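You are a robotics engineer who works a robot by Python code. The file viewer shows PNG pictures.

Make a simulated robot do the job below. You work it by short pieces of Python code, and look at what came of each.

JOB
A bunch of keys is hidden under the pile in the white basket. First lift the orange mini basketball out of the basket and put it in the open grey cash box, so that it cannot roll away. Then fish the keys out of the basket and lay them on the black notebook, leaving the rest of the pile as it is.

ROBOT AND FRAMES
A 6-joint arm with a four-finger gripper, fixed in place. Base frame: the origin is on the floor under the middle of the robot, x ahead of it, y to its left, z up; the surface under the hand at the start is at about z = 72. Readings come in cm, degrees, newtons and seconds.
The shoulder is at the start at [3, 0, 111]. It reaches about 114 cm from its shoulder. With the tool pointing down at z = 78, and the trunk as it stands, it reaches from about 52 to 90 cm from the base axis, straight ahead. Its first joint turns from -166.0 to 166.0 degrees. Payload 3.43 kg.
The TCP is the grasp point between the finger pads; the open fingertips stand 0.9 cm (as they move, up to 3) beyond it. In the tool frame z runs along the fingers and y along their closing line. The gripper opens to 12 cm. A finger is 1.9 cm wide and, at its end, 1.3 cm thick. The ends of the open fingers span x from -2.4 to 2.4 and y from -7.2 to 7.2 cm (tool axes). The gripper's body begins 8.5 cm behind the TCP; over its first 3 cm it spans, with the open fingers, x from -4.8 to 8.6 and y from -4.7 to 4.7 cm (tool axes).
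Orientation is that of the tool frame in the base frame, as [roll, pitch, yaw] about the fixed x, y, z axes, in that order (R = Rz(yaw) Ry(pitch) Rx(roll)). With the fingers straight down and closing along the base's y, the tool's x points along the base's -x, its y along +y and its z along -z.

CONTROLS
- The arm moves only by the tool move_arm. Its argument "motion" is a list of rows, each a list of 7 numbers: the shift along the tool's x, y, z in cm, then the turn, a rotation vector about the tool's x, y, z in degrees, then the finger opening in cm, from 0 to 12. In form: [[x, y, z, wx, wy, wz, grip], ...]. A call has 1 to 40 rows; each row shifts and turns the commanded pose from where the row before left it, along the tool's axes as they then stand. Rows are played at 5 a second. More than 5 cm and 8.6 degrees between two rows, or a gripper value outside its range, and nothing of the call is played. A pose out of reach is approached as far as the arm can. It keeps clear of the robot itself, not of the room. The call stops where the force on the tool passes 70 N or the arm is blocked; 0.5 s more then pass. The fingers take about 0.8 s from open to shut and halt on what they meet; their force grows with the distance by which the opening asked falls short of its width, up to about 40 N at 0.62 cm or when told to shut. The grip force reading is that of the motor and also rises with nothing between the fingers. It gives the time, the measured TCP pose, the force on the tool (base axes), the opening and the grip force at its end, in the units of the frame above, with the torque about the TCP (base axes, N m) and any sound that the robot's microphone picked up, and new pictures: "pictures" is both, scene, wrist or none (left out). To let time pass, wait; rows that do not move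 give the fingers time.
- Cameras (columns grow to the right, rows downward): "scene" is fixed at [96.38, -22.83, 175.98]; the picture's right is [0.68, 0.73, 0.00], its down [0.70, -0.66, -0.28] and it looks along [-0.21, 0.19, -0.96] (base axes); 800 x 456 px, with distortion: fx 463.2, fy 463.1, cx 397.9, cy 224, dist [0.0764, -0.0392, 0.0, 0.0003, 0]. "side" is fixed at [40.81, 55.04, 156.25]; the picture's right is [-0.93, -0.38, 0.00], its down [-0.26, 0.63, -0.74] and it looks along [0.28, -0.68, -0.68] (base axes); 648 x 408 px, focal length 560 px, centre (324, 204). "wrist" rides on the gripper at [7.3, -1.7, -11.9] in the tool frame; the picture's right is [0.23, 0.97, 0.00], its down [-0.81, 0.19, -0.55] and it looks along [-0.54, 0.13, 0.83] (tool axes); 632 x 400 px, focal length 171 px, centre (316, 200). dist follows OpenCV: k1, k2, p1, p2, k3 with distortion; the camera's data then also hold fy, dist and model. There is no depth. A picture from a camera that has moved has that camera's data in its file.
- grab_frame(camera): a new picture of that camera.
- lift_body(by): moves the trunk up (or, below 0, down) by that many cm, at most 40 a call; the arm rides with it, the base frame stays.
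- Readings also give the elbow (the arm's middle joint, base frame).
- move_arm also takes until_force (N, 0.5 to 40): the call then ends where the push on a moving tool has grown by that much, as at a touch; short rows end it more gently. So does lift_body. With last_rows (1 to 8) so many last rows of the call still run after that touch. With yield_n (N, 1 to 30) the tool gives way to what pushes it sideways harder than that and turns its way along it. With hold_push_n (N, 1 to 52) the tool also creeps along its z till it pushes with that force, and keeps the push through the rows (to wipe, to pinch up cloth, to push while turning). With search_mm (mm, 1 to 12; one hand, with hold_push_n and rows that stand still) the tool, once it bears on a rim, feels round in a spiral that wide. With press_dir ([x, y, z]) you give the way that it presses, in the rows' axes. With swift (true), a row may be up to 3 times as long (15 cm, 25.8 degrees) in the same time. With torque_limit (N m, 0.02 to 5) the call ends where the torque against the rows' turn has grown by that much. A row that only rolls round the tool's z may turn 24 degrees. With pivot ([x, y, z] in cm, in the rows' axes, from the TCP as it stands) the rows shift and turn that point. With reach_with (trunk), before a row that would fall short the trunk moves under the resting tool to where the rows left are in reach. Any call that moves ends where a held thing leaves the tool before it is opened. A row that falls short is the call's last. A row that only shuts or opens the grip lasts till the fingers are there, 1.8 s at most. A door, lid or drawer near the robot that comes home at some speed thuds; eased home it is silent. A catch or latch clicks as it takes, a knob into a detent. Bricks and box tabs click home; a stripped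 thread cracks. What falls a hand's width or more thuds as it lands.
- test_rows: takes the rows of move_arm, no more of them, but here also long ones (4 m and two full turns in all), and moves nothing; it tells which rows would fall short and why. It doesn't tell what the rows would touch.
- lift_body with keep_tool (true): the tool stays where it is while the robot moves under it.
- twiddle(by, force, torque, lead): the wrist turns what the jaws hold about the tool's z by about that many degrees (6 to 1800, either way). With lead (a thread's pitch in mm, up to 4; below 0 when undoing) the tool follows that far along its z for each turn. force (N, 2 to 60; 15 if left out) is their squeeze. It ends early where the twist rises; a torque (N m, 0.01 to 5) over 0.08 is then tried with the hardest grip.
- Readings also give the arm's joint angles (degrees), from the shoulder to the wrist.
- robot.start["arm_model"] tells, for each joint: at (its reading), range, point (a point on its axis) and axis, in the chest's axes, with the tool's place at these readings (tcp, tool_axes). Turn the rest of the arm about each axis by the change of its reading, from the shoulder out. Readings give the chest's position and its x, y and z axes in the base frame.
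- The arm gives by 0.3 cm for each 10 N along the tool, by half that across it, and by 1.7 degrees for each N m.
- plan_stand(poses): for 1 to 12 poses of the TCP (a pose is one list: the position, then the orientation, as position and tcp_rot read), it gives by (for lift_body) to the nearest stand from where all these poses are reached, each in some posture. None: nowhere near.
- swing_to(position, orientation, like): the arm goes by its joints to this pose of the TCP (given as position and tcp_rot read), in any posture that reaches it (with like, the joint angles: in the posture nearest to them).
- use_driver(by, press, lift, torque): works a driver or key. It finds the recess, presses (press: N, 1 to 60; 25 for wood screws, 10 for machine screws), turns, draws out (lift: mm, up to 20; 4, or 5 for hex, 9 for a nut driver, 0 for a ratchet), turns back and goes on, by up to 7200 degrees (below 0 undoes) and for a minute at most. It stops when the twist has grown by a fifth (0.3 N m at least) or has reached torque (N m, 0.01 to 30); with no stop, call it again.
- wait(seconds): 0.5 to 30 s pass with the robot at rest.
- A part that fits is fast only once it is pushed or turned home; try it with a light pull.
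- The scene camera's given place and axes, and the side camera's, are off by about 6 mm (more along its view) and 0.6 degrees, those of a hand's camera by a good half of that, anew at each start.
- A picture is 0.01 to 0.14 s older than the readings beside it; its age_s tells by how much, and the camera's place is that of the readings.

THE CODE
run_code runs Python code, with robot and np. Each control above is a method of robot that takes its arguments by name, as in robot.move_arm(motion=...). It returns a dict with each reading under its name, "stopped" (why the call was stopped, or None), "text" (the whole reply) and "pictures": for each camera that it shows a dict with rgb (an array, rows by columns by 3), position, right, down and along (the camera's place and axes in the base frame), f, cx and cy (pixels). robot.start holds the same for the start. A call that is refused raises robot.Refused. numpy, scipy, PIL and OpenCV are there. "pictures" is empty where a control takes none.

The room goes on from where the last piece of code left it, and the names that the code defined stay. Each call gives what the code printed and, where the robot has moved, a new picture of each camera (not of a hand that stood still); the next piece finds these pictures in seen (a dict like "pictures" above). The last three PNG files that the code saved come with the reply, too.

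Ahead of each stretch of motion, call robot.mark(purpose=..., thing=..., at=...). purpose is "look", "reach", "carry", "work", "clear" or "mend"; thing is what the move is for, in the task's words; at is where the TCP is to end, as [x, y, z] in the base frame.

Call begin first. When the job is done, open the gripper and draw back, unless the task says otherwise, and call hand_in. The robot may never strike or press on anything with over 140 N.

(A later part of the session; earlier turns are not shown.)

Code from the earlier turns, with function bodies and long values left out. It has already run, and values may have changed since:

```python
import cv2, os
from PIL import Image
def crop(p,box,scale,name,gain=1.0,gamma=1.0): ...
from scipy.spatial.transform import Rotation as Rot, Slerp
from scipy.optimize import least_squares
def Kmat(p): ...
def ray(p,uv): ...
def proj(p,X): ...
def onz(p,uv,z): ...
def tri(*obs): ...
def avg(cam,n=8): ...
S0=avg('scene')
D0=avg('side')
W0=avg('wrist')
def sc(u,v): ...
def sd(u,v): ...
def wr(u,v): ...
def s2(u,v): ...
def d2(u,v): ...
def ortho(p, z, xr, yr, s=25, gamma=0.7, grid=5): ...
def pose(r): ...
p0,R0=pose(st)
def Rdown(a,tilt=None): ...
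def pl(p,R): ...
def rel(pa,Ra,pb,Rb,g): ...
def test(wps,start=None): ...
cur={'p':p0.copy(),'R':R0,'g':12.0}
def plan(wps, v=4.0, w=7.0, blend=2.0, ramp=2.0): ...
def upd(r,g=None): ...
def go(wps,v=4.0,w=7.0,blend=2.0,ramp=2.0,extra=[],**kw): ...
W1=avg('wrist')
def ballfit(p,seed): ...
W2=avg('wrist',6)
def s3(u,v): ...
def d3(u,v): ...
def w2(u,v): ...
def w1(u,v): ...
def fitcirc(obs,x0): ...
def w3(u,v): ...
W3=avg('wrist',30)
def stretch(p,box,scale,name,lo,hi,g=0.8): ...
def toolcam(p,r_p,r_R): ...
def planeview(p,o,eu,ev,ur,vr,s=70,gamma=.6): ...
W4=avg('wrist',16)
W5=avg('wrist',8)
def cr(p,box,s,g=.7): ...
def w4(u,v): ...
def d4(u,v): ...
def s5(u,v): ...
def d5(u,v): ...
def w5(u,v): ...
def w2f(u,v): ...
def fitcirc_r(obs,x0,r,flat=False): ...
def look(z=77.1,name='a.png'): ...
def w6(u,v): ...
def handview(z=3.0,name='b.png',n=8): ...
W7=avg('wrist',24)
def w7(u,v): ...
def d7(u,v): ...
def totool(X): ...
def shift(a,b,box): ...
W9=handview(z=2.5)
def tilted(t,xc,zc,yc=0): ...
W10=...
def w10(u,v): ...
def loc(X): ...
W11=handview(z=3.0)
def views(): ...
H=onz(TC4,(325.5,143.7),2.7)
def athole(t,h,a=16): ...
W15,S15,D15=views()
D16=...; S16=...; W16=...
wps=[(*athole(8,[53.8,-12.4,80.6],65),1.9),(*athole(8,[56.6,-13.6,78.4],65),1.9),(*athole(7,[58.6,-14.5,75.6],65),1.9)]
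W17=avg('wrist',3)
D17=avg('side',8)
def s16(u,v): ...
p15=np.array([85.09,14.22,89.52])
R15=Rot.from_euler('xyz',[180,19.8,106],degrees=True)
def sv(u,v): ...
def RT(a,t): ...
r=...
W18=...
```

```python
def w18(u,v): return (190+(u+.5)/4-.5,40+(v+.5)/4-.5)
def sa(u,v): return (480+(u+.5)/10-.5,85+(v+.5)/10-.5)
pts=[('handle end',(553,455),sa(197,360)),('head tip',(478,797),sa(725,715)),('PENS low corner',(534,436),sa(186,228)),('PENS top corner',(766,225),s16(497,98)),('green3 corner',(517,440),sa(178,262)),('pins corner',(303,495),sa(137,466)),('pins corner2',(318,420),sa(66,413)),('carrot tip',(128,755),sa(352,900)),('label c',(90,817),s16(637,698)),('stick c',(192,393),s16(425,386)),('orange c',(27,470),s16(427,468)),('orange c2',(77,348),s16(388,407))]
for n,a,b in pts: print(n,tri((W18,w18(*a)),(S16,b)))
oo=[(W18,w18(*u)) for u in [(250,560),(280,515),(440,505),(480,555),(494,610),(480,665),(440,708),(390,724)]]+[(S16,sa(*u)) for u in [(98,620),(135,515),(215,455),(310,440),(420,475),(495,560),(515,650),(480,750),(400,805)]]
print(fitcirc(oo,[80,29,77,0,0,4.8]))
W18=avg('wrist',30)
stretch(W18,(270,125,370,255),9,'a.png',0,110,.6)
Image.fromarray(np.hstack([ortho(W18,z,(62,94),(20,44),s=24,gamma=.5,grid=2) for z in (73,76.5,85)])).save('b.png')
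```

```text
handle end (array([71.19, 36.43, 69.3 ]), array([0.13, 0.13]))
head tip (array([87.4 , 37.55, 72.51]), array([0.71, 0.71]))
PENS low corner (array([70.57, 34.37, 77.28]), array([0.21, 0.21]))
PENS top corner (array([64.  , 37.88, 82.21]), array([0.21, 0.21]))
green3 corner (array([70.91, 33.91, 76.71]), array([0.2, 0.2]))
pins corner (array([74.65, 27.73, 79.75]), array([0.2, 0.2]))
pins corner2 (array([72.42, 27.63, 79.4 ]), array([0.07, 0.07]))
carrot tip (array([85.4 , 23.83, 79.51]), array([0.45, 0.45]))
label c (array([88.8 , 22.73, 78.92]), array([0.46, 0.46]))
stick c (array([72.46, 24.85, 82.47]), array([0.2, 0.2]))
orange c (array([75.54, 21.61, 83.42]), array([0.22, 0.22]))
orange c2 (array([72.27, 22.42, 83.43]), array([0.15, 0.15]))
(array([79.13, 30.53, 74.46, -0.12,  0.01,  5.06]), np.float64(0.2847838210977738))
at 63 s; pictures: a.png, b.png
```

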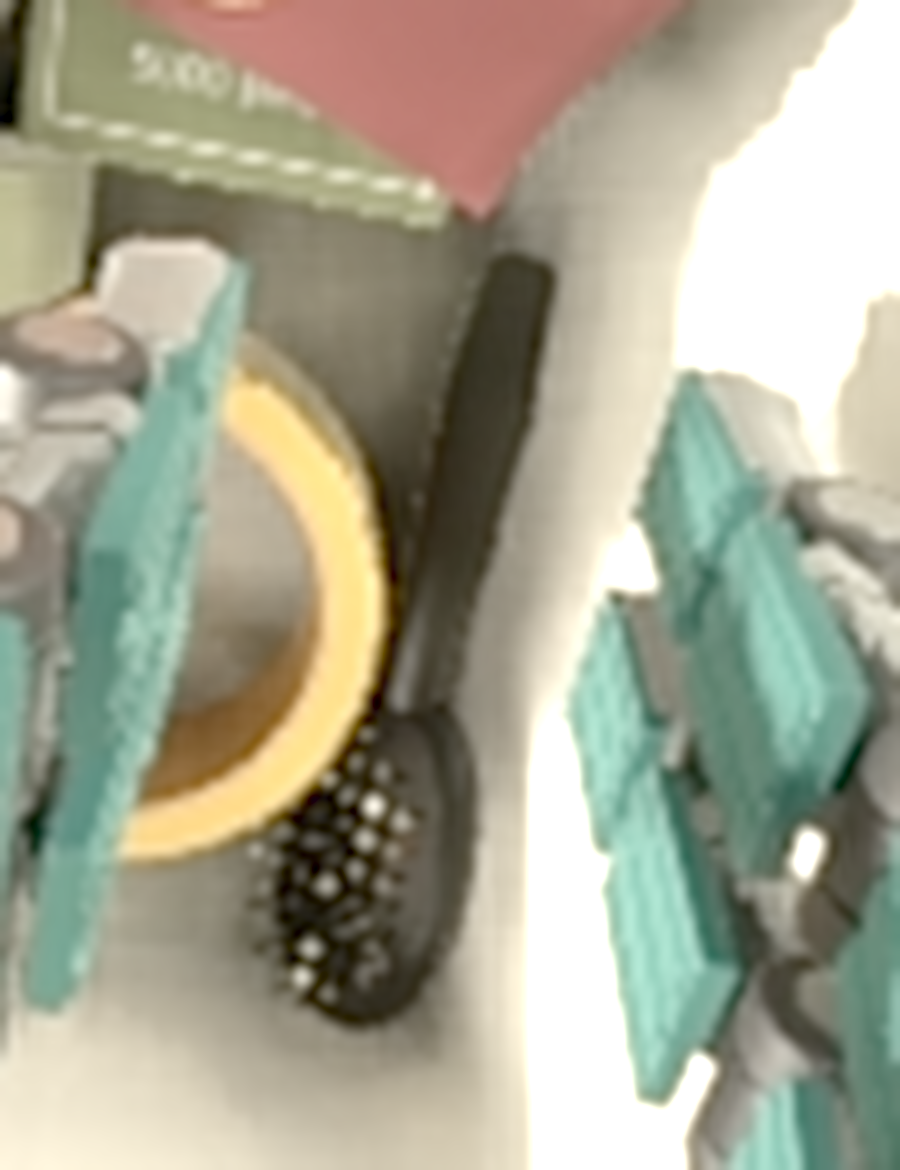

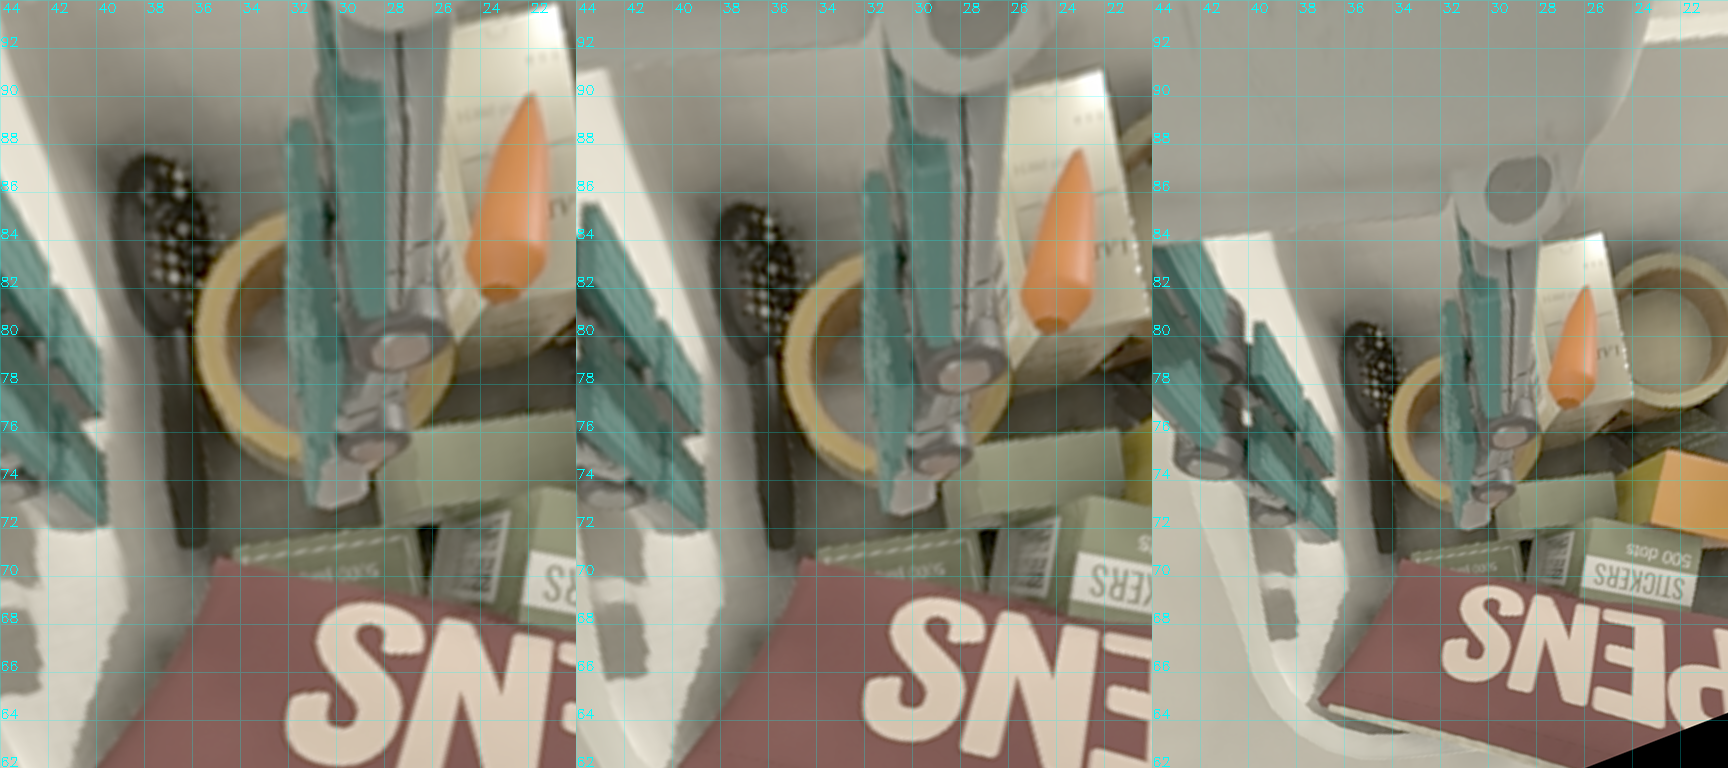

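```python
def dv(u,v): return (95+(u+.5)/7-.5,280+(v+.5)/7-.5)
FR={'S':S0,'D':D0,'W0':W0,'W1':W1,'W2':W2,'W3':W3,'W5':W5,'W7':W7,'W9':W9,'W10':W10,'W15':W15,'W16':W16,'W18':W18}
tr=[
{'S':sc(597,640),'D':sd(493,472),'W1':w1(735,298),'W2':w2f(713,191),'W3':w3(990,58)},
{'S':sc(634,711),'D':sd(446,433),'W1':w1(847,387),'W2':w2f(796,254),'W3':w3(1190,292)},
{'S':sc(683,640),'D':sd(396,522),'W1':w1(877,170),'W2':w2f(839,79)},
{'S':sc(459,599),'D':sd(661,467),'W1':w1(477,371),'W2':w2f(515,243),'W3':w3(408,163)},
{'S':sc(335,528),'D':sd(812,364),'W1':w1(190,521),'W2':w2f(248,381)},
{'S':sc(420,485),'D':sd(731,447),'W1':w1(229,308),'W2':w2f(220,205)},
{'S':sc(380,426),'D':sd(796,497),'W1':w1(51,218)},
{'S':sc(293,473),'D':sd(876,410),'W1':w1(29,455),'W2':w2f(93,330)},
{'D':d5(1253,471),'W5':w5(783,1063),'W9':(405,159),'W10':(408,181)},
{'D':d5(1420,502),'W5':w5(519,966),'W9':(283.5,118),'W10':(273.5,141)},
{'D':d5(1291,502),'W5':w5(729,980),'W9':(384,124),'W10':(389,161)},
{'S':s16(637,698),'D':dv(170,528),'W18':w18(90,817),'W15':(403,77)},
{'S':sa(352,900),'D':dv(250,600),'W18':w18(128,755),'W15':(387,41)},
{'S':s16(427,468),'D':dv(667,573),'W18':w18(27,470)},
{'S':s16(388,407),'D':dv(778,655),'W18':w18(77,348)},
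{'S':s16(425,386),'D':dv(717,763),'W18':w18(192,393)},
{'S':sa(186,228),'W18':w18(534,436)},{'S':s16(497,98),'W18':w18(766,225)},
{'S':sa(197,360),'W18':w18(553,455),'z':(72.9,.6)},
{'S':(312,158),'D':d2(1190,745),'W16':(382.5,43),'W0':(338,99.5),'z':(73,.3)},
{'S':(261,193),'D':d2(1297,518),'W16':(252,66),'W0':(277.5,76),'z':(73,.3)},
{'S':s2(319,121),'D':d2(774,582),'W0':(312,174.5),'z':(73,.3)},
{'S':s2(60,308),'D':d2(908,378),'W0':(263.5,160),'z':(73,.3)},
{'S':s2(97,490),'D':d2(783,230)},{'S':s2(435,987),'D':d2(408,95)},{'S':s2(503,97),'D':d2(533,236)},{'S':s2(915,640),'D':d2(84,68)}]
p7=np.array([84.4,16.72,80.46]);R7=Rot.from_euler('xyz',[179.8,-0.1,106.1],degrees=True)
for q,a,b in [([2.35,1.62,2.85],(676,432),(368,612)),([-2.35,1.62,2.85],(573,755),(498,290)),([2.35,-1.62,2.85],(392,360),(650,655))]:
    tr.append({'W7':w7(*a),'D':d7(*b),'X':(p7+R7.apply(q),.12)})
tr.append({'S':(215+800.5/16-.5,95+760.5/16-.5),'X':(p0+R0.apply([-2.35,-5.9,.85]),.15)})
tr.append({'S':(190+797.5/6-.5,20+470.5/6-.5),'X':(p0+R0.apply([-2.35,5.9,.85]),.15)})
tr.append({'S':sv(355,718),'X':(p15+R15.apply([-2.35,1.3,2.85]),.2)})
def adj(p,x,y=None):
    M=np.array([p['right'],p['down'],p['along']]).T
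    if y is not None:x=x+y
    q=dict(p);q['position']=p['position']+M@x[:3];M=M@Rot.from_rotvec(x[3:],degrees=True).as_matrix()
    q['right'],q['down'],q['along']=M.T;return q
WK=[k for k in FR if k[0]=='W']
X0=[t['X'][0] if 'X' in t else tri(*[(FR[k],v) for k,v in t.items() if k in FR])[0] for t in tr]
nb=18+6*len(WK)
def cams(x):
    c={'S':adj(S0,x[:6]),'D':adj(D0,x[6:12])}
    for i,k in enumerate(WK):c[k]=adj(FR[k],x[12:18],x[18+6*i:24+6*i])
    return c
def fun(x):
    c=cams(x);res=list(x[:12]/np.tile([.4,.4,.8,.4,.4,.4],2))+list(x[12:18]/[.22,.22,.4,.25,.25,.25])+list(x[18:nb]/np.tile([.06]*3+[.1]*3,len(WK)))
    for t,X in zip(tr,x[nb:].reshape(-1,3)):
        for k,v in t.items():
            if k=='z':res.append((X[2]-v[0])/v[1])
            elif k=='X':res+=list((X-v[0])/v[1])
            else:res+=list((proj(c[k],X)[0]-v)/(.7 if k[0]=='W' else .5))
    return np.array(res)
sol=least_squares(fun,np.r_[np.zeros(nb),np.ravel(X0)],loss='soft_l1',max_nfev=30)
xb=sol.x;print(xb[:18].reshape(3,6),np.sqrt(np.mean(sol.fun**2)),np.abs(sol.fun).max());print(xb[nb:].reshape(-1,3))
CS=lambda p:adj(p,xb[:6]);CD=lambda p:adj(p,xb[6:12]);CW=lambda p:adj(p,xb[12:18])
cW18=cams(xb)['W18'];cS16=CS(S16);cS0=CS(S0)
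for n,a,b in pts: print(n,tri((cW18,w18(*a)),(cS16,b)))
print(fitcirc([(cS16 if p is S16 else cW18,u) for p,u in oo],[80,29,77,0,0,4.8]))
```

```text
[[ 0.05 -0.01 -0.46  0.48  0.26 -0.68]
 [-0.04  0.13  0.17 -0.   -0.09 -0.  ]
 [-0.1  -0.13 -0.76 -0.16 -0.19  0.12]] 0.6131133551794876 3.2111090747423754
[[ 86.76  23.35  81.32]
 [ 90.03  22.33  80.76]
 [ 89.06  26.34  80.93]
 [ 81.22  20.58  80.87]
 [ 76.1   16.85  85.35]
 [ 77.03  21.    85.31]
 [ 73.85  21.7   85.13]
 [ 72.96  17.45  85.23]
 [ 88.02  23.2   80.76]
 [ 79.29  21.43  80.7 ]
 [ 84.91  24.22  81.23]
 [ 88.07  22.94  80.67]
 [ 84.85  24.01  81.37]
 [ 75.14  21.9   85.23]
 [ 72.    22.7   85.35]
 [ 72.2   24.97  84.64]
 [ 70.48  33.79  80.59]
 [ 64.8   36.4   86.59]
 [ 71.09  35.71  73.05]
 [ 47.63  -5.08  73.04]
 [ 46.42 -19.73  73.05]
 [ 68.38  -6.85  72.72]
 [ 67.13 -21.48  73.03]
 [ 75.61 -25.31  77.31]
 [ 99.8  -28.    77.09]
 [ 77.95  -4.41  93.59]
 [102.3   -7.19  93.28]
 [ 85.36  19.46  77.65]
 [ 86.66  14.97  77.61]
 [ 82.09  18.62  77.59]
 [ 56.29 -14.8  107.  ]
 [ 56.34  -2.59 107.03]
 [ 87.25  11.55  87.64]]
handle end (array([71.1 , 35.7 , 73.12]), array([0.08, 0.08]))
head tip (array([86.7 , 37.3 , 74.77]), array([0.12, 0.12]))
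PENS low corner (array([70.47, 33.79, 80.6 ]), array([0.03, 0.03]))
PENS top corner (array([64.79, 36.41, 86.58]), array([0.02, 0.02]))
green3 corner (array([70.78, 33.39, 79.96]), array([0.02, 0.02]))
pins corner (array([74.28, 27.74, 82.08]), array([0.03, 0.03]))
pins corner2 (array([72.15, 27.62, 81.84]), array([0.08, 0.08]))
carrot tip (array([84.77, 24.02, 81.33]), array([0.02, 0.02]))
label c (array([88.14, 22.94, 80.68]), array([0.01, 0.01]))
stick c (array([72.16, 25.01, 84.56]), array([0.06, 0.06]))
orange c (array([75.13, 21.9 , 85.23]), array([0.01, 0.01]))
orange c2 (array([71.97, 22.68, 85.34]), array([0.03, 0.03]))
(array([78.76, 30.32, 77.02,  0.  , -0.03,  4.87]), np.float64(0.03963920856788878))
at 63 s; pictures: none, as the robot has not moved
```

```python
S18=avg('scene',30);cS18=CS(S18);cW18['rgb']=W18['rgb']
crop(S18,(485,60,595,170),10,'a.png',gamma=.8,gain=1.1)
crop(W18,(290,80,420,290),6,'b.png',gamma=.7,gain=1.1)
Image.fromarray(np.vstack([np.hstack([ortho(p,z,(62,94),(26,46),s=20,gamma=.55,grid=2) for z in (72.4,73.6,75.5,85.4)]) for p in (cW18,cS18)])).save('c.png')
```

```text
at 63 s; pictures: a.png, b.png, c.png
```

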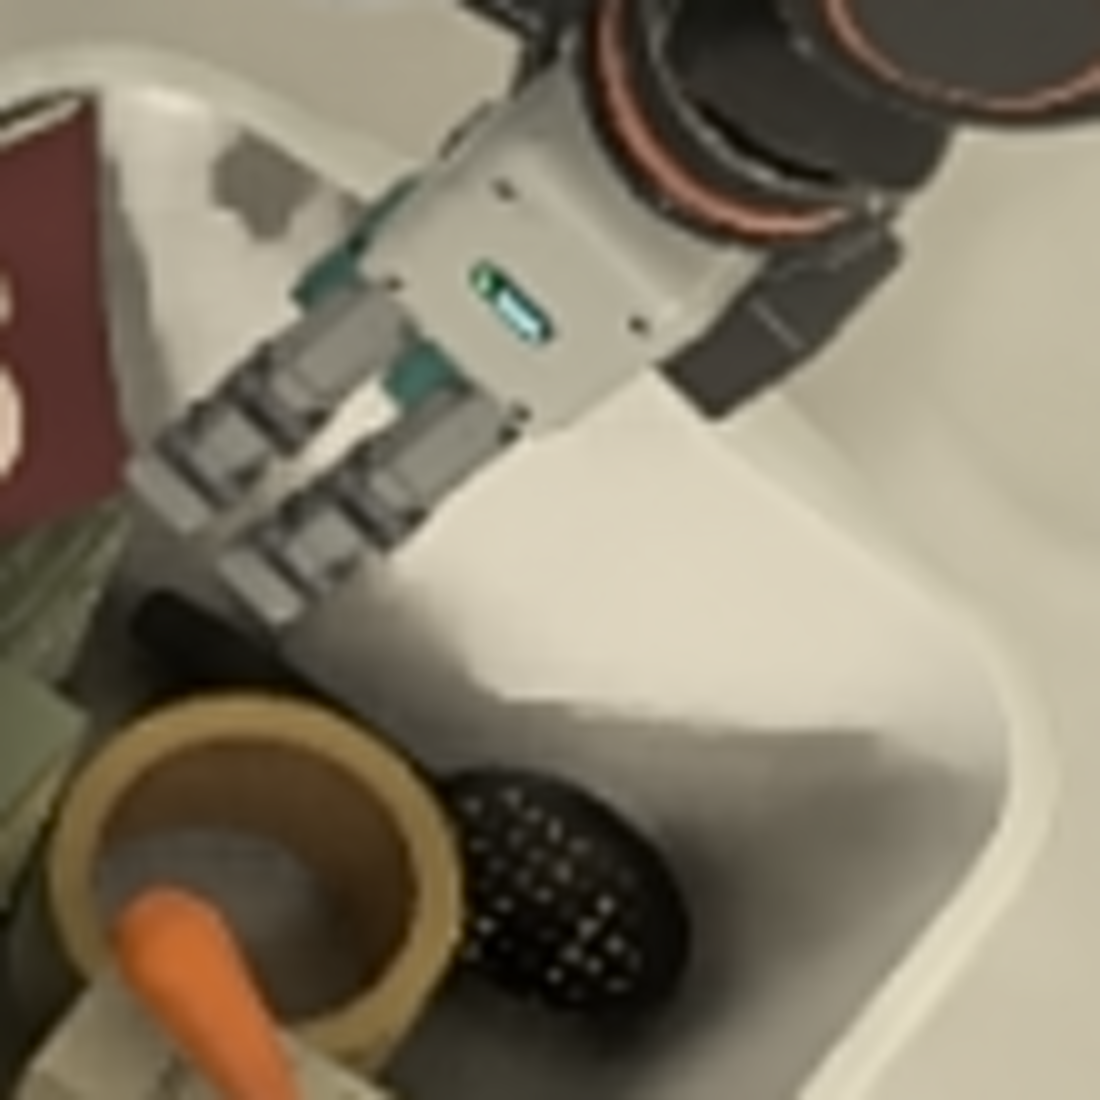

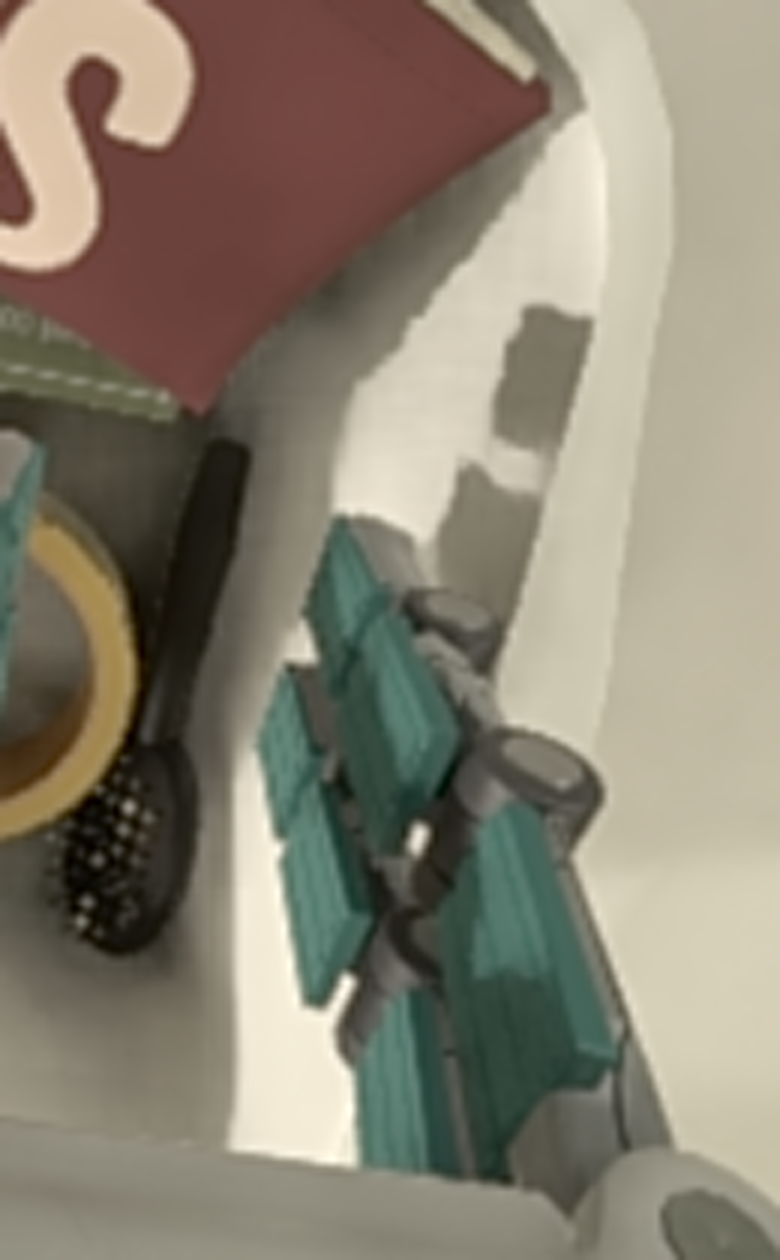

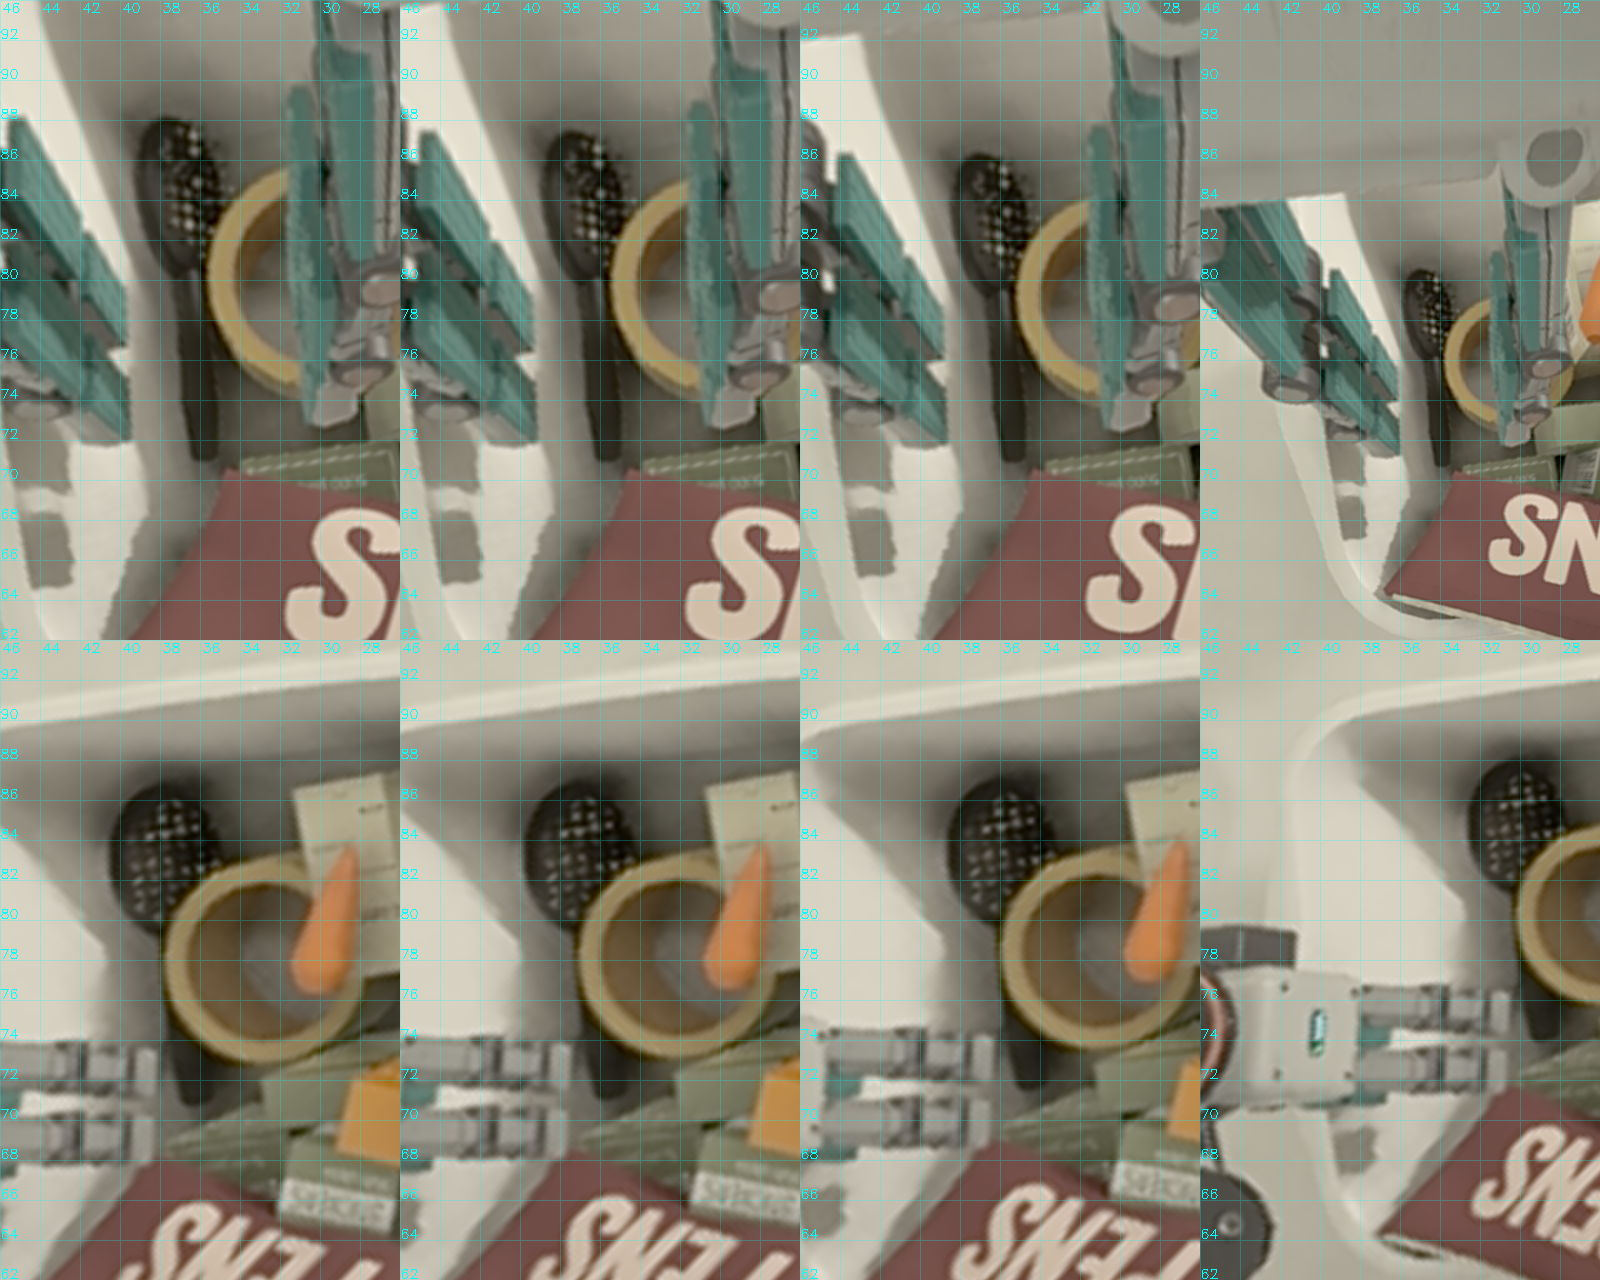

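```python
def wb(u,v): return (290+(u+.5)/6-.5,80+(v+.5)/6-.5)
def sb(u,v): return (485+(u+.5)/10-.5,60+(v+.5)/10-.5)
def wa(u,v): return (270+(u+.5)/9-.5,125+(v+.5)/9-.5)
def ray_on_line(p,uv,q,a,b):
    o,d=ray(p,uv);oq,da=ray(q,a);_,db=ray(q,b);n=np.cross(da,db)
    return o+d*((oq-o)@n)/(d@n)
WP=[tri((cW18,wb(357,385)),(cS16,sa(365,228)))[0],tri((cW18,wb(523,312)),(cS18,sb(212,165)))[0],tri((cW18,wb(497,440)),(cS18,sb(265,243)))[0],tri((cW18,wb(592,318)),(cS18,sb(250,128)))[0]]
WP+=[ray_on_line(cW18,wb(*u),cS18,sb(500,697),sb(880,730)) for u in [(238,780),(235,900),(234,1050)]]
WP=np.array(WP);print(WP)
A=np.c_[np.ones(len(WP)),WP[:,0]-75,WP[:,2]-73];wall=np.linalg.lstsq(A,WP[:,1],rcond=None)[0];print('wall y=',wall.round(3).tolist(),A@wall-WP[:,1])
print('rim',[ray_on_line(cW18,wb(*u),cS16,s16(560,110),s16(900,350)) for u in [(590,330),(540,520),(505,660)]])
# brush head as a thick elliptic disc
def headpts(c,R,a=3.6,b=2.5,t=.5):
    th=np.linspace(0,2*np.pi,60);P=np.c_[a*np.cos(th),b*np.sin(th),0*th]
    return c+R.apply(np.vstack([P+[0,0,t],P-[0,0,t]]))
def sil(p,P,uvs):
    hull=cv2.convexHull((proj(p,P)*10).astype(np.float32))
    return [cv2.pointPolygonTest(hull,(u*10,v*10),True)/10 for u,v in uvs]
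uw=[wa(*u) for u in [(445,708),(470,760),(476,830),(462,910),(430,985),(365,1028),(310,995)]]
us=[sb(*u) for u in [(450,778),(510,768),(580,782),(650,835),(690,920),(670,985),(600,1012),(520,992)]]
def f(x):
    R=Rot.from_euler('ZYX',x[3:6],degrees=True);P=headpts(x[:3],R,x[6],x[7],x[8])
    return np.r_[sil(cW18,P,uw),sil(cS18,P,us),(x[3]-6)/10,(x[4]+6)/10,(x[8]-.45)*3,(P[:,2].min()-72.3)*2]
s=least_squares(f,[83,37,74.5,6,-6,50,3.6,2.5,.5],diff_step=None,x_scale=1,method='trf',jac=lambda x:np.array([(f(x+.02*e)-f(x-.02*e))/.04 for e in np.eye(9)]).T);print(s.x,s.fun)
for u in [(497,265),(553,275),(452,390),(532,430),(425,520),(490,550),(392,690),(442,695)]:
    print(u,onz(cW18,wa(*u),73.6))
# hand outline from the scene picture
Tc=toolcam(CW(W4),np.array([86.23,15.95,80.59]),Rot.from_euler('xyz',[179.8,-0.2,106.2],degrees=True));Tc['rgb']=W18['rgb']
Image.fromarray(planeview(Tc,[3.0,0,0],[0,1,0],[0,0,1],(-8,8),(-15,4),s=50)).save('a.png')
Ts=toolcam(CS(S15),p15,R15)
def planeview2(p,o,eu,ev,ur,vr,s):
    q=dict(p);q['rgb']=cv2.undistort(np.array(p['rgb'],np.float32),Kmat(p),np.array(p['dist']));return planeview(q,o,eu,ev,ur,vr,s)
Image.fromarray(np.hstack([planeview2(Ts,[-2.8,0,0],[0,1,0],[0,0,1],(-8,8),(-18,4),40),planeview2(toolcam(cS18,cur['p'],cur['R']),[0,-3,0],[1,0,0],[0,0,1],(-10,12),(-18,4),40)])).save('b.png')
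```

```text
[[70.42 38.61 76.25]
 [67.4  37.64 85.67]
 [68.99 38.95 83.06]
 [67.28 38.71 85.93]
 [79.48 38.55 76.38]
 [82.   39.08 78.6 ]
 [84.89 39.77 81.04]]
wall y= [38.603, 0.066, 0.025] [-0.23  0.78 -0.49 -0.29  0.43  0.13 -0.32]
rim [array([67.17, 38.9 , 85.36]), array([70.22, 39.87, 84.49]), array([72.96, 40.84, 83.56])]
[83.19 36.71 74.31  4.58 -2.64 56.89  3.63  2.46  0.32] [-0.   -0.12 -0.07  0.26  0.33  0.21  0.22  0.    0.26 -0.36 -0.38 -0.13
 -0.28 -0.08 -0.12 -0.14  0.34 -0.39 -0.45]
(497, 265) [71.28 35.12 73.6 ]
(553, 275) [71.11 36.18 73.6 ]
(452, 390) [73.71 35.09 73.6 ]
(532, 430) [73.95 36.8  73.6 ]
(425, 520) [76.25 35.42 73.6 ]
(490, 550) [76.43 36.83 73.6 ]
(392, 690) [79.78 35.92 73.6 ]
(442, 695) [79.57 36.92 73.6 ]
at 63 s; pictures: a.png, b.png
```

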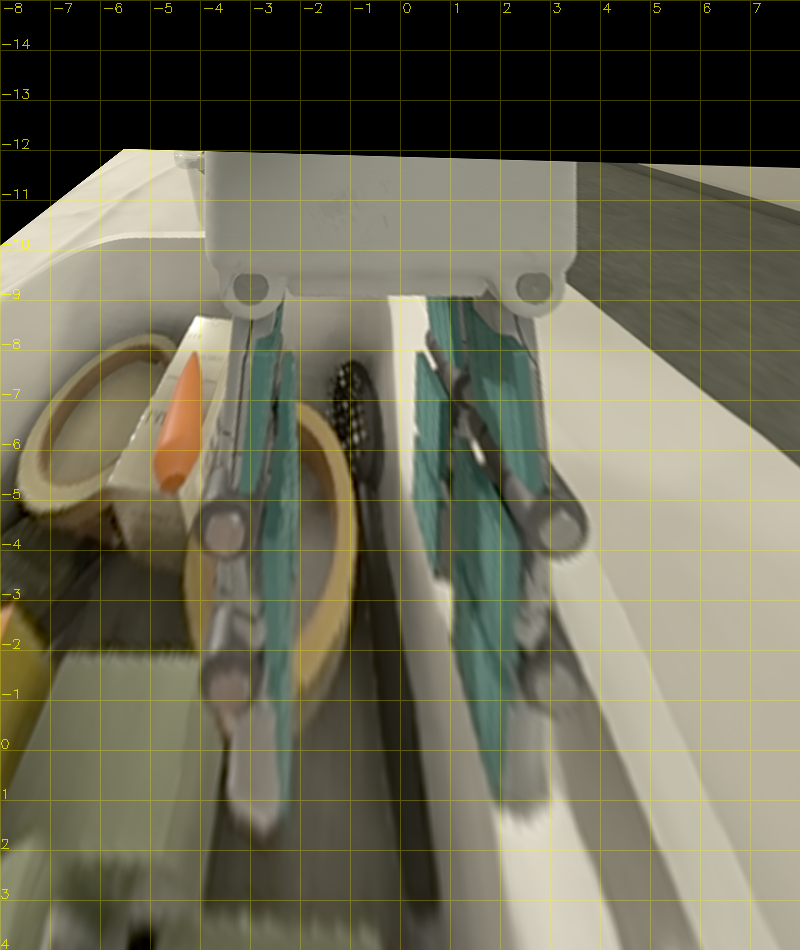

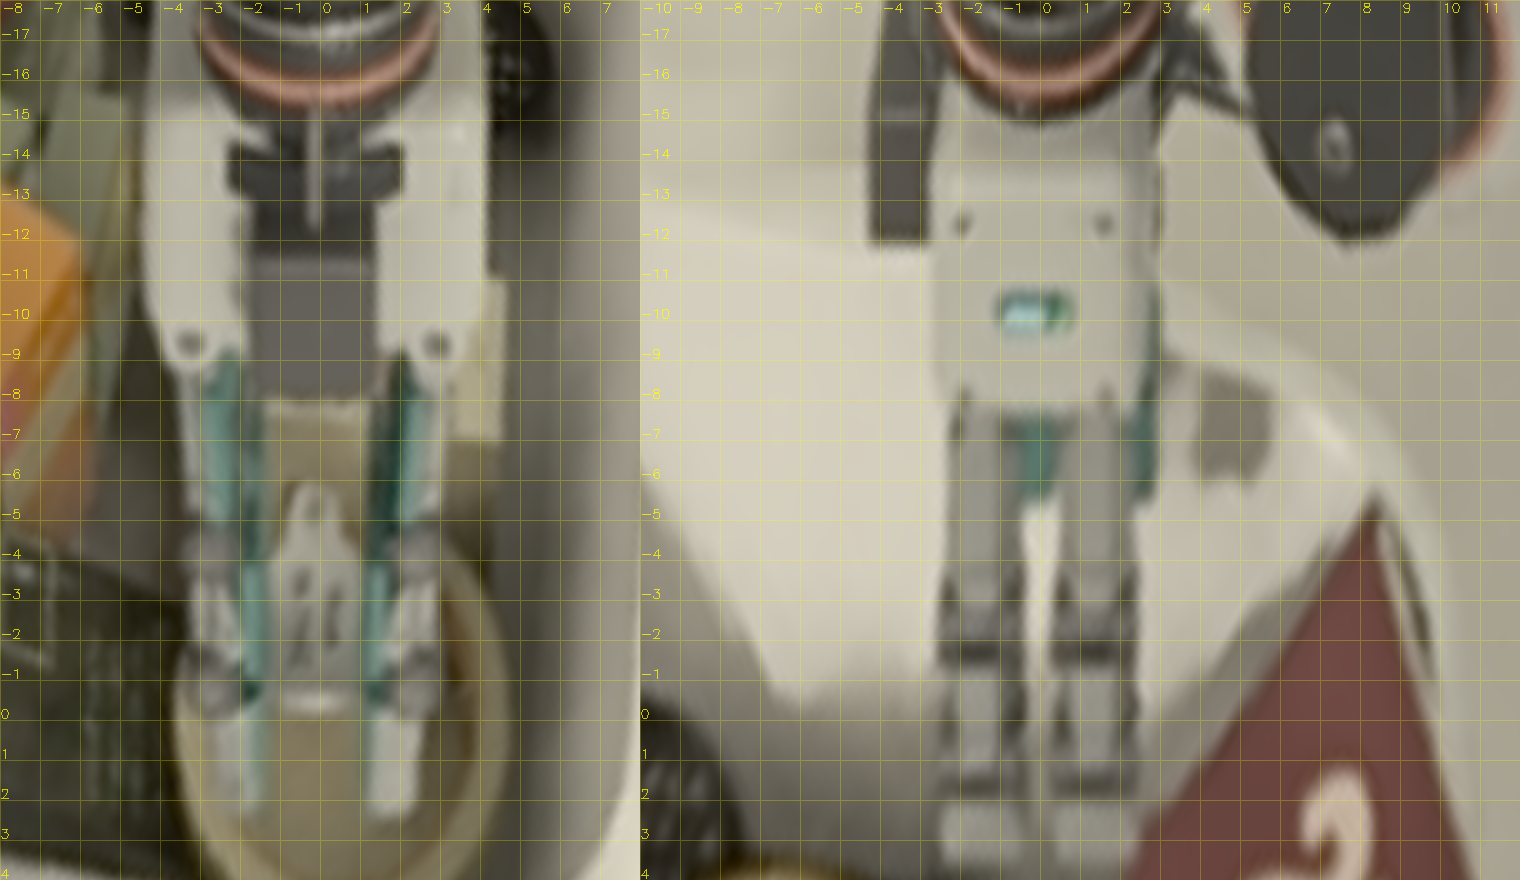

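```python
cc=cams(xb);cW9=cc['W9'];cW10=cc['W10'];cD=CD(D15)
cW9['rgb']=W9['rgb'];cW10['rgb']=W10['rgb']
# visual hull of the carrot
def omask(p):
    h=cv2.cvtColor(np.clip(p['rgb'],0,255).astype(np.uint8),cv2.COLOR_RGB2HSV)
    return cv2.morphologyEx(((h[...,0]<14)&(h[...,1]>110)).astype(np.uint8),cv2.MORPH_CLOSE,np.ones((5,5)))
g=np.stack(np.meshgrid(np.arange(76,87,.1),np.arange(21,29,.1),np.arange(80,85,.1),indexing='ij'),-1).reshape(-1,3)
for p in (cW9,cW10,cW18,CW(W11),cD):
    m=omask(p);u=np.round(proj(p,g)).astype(int);ok=(u[:,0]>=0)&(u[:,0]<m.shape[1])&(u[:,1]>=0)&(u[:,1]<m.shape[0])
    k=~ok;k[ok]=m[u[ok,1],u[ok,0]]>0;g=g[k]
T2=np.array([78.76,30.32]);d=np.linalg.norm(g[:,:2]-T2,axis=1)
print(g.min(0),g.max(0),d.min(),g[d.argmin()],g[d<4.9][:,2].min() if (d<4.9).any() else None)
print('label far-left',tri((cS16,s16(686,628)),(cD,dv(80,697))),'near-left',onz(cD,dv(478,768),80.7))
print('pins base',onz(cS16,s16(400,560),72.3))
crop(W11,(0,0,480,260),3,'a.png',gamma=.5)
crop(W1,(150,0,420,130),5,'b.png',gamma=.5)
```

```text
[77.7 23.8 80. ] [84.9 26.8 84.4] 3.5295892112255074 [78.5 26.8 84.2] 80.39999999999998
label far-left (array([87.31, 26.99, 80.61]), array([0.02, 0.02])) near-left [78.5  25.22 80.7 ]
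pins base [74.68 23.75 72.3 ]
at 63 s; pictures: a.png, b.png
```

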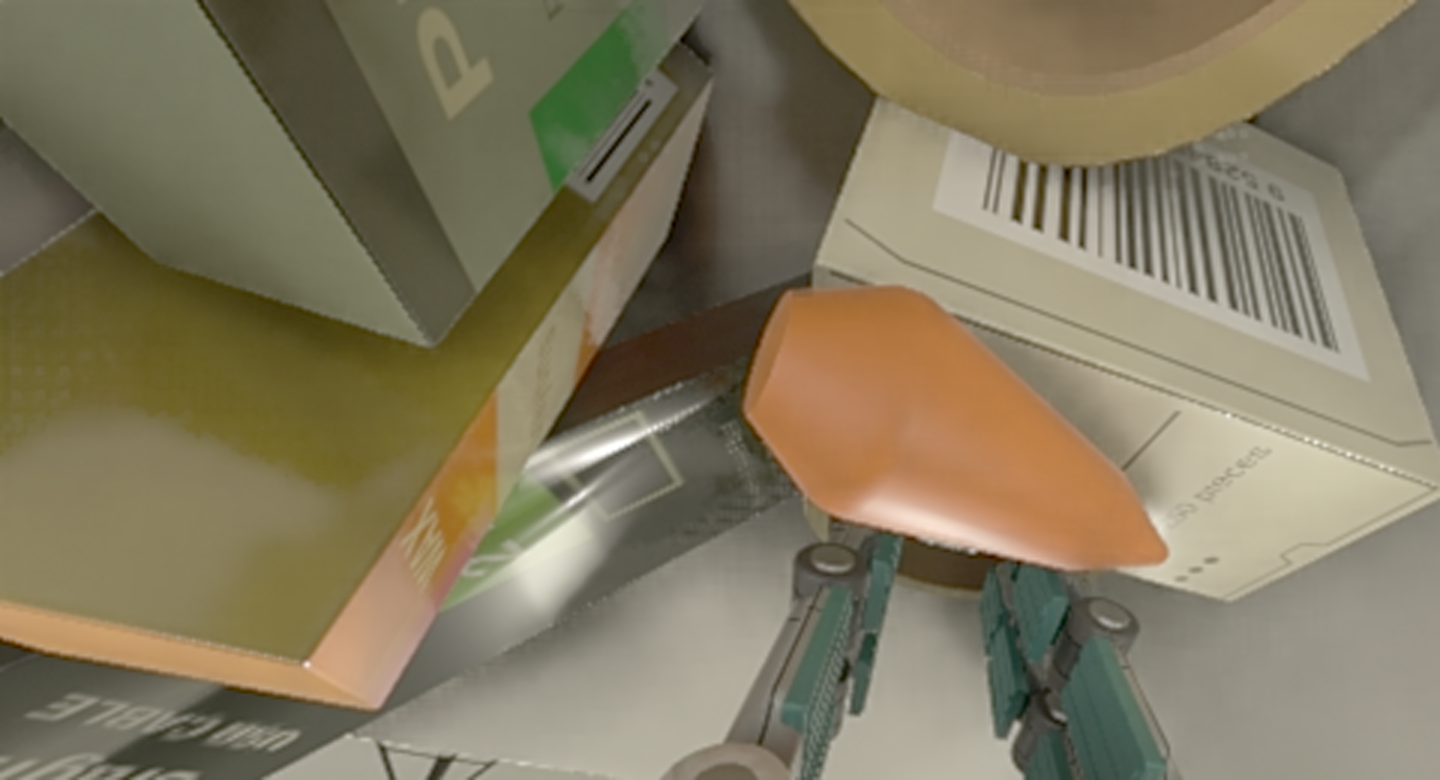

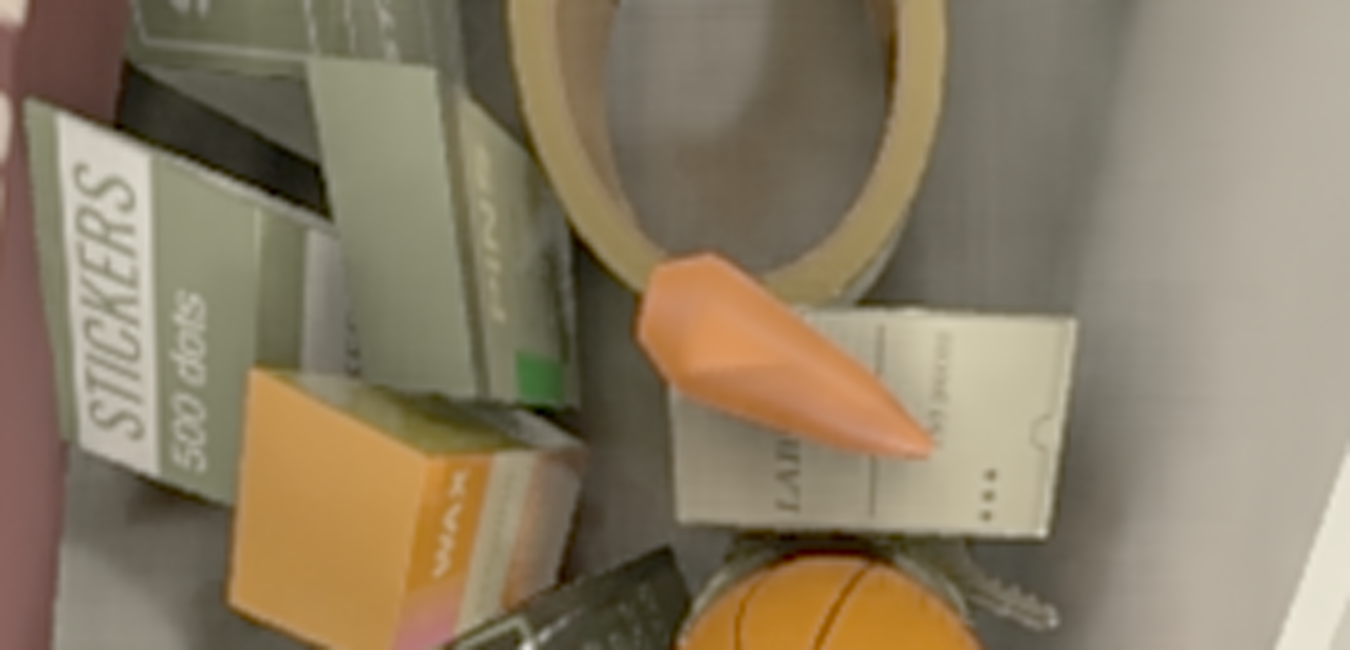

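```python
print('table edge',[onz(cS16,u,72)[:2] for u in ((545,0),(640,78),(800,205))])
a2=3;e2=np.array([np.cos(np.radians(a2)),np.sin(np.radians(a2)),0]);G2=np.r_[T2,77.8]+3.9*e2
robot.mark(purpose='mend',thing='tape roll that pins the hairbrush',at=[float(v) for v in G2])
print(test([(G2+[0,0,10],Rdown(a2)),(G2,Rdown(a2))],(cur['p'],cur['R'])))
r=go([(G2+[-0.5,0.4,11],Rdown(a2+8),3.8),(G2+[0,0,4.2],Rdown(a2),3.8)],v=2,w=7.5,blend=1.5,ramp=2)
if r:
    W19=avg('wrist',12);cW19=CW(W19)
    Image.fromarray(np.hstack([ortho(cW19,z,(68,92),(20,42),s=36,gamma=.5,grid=2) for z in (77,82.2)])).save('a.png')
    crop(W19,(190,40,420,260),5,'b.png',gamma=.5)
```

```text
table edge [array([53.94, 71.4 ]), array([86.75, 71.18]), array([133.29,  71.12])]
every row is in reach
time_s: 66.4
position: [82.6, 30.55, 81.94]
tcp_rot: [180.0, 0.1, 92.7]
contact_force: [-0.8, 0.0, -0.5]
wrist_torque: [0.0, -0.03, -0.01]
gripper_width: 4.01
gripper_force: 0.0
joint angles: [-21.0, 73.7, 0.0, 114.6, 0.0, 89.7, 108.3]
elbow: [40.34, 14.13, 122.77]
joints allow a turn about the tool's z of: [60.0, -280.0]
trunk travel left (down, up): [-9.7, 44.3]
chest position: [0.51, 0.22, 110.98]
chest axes: [[1.0, 0.0, -0.0045], [0.0, 1.0, -0.0022], [0.0045, 0.0022, 1.0]]
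at 66 s; pictures: scene, wrist, side, a.png, b.png
```

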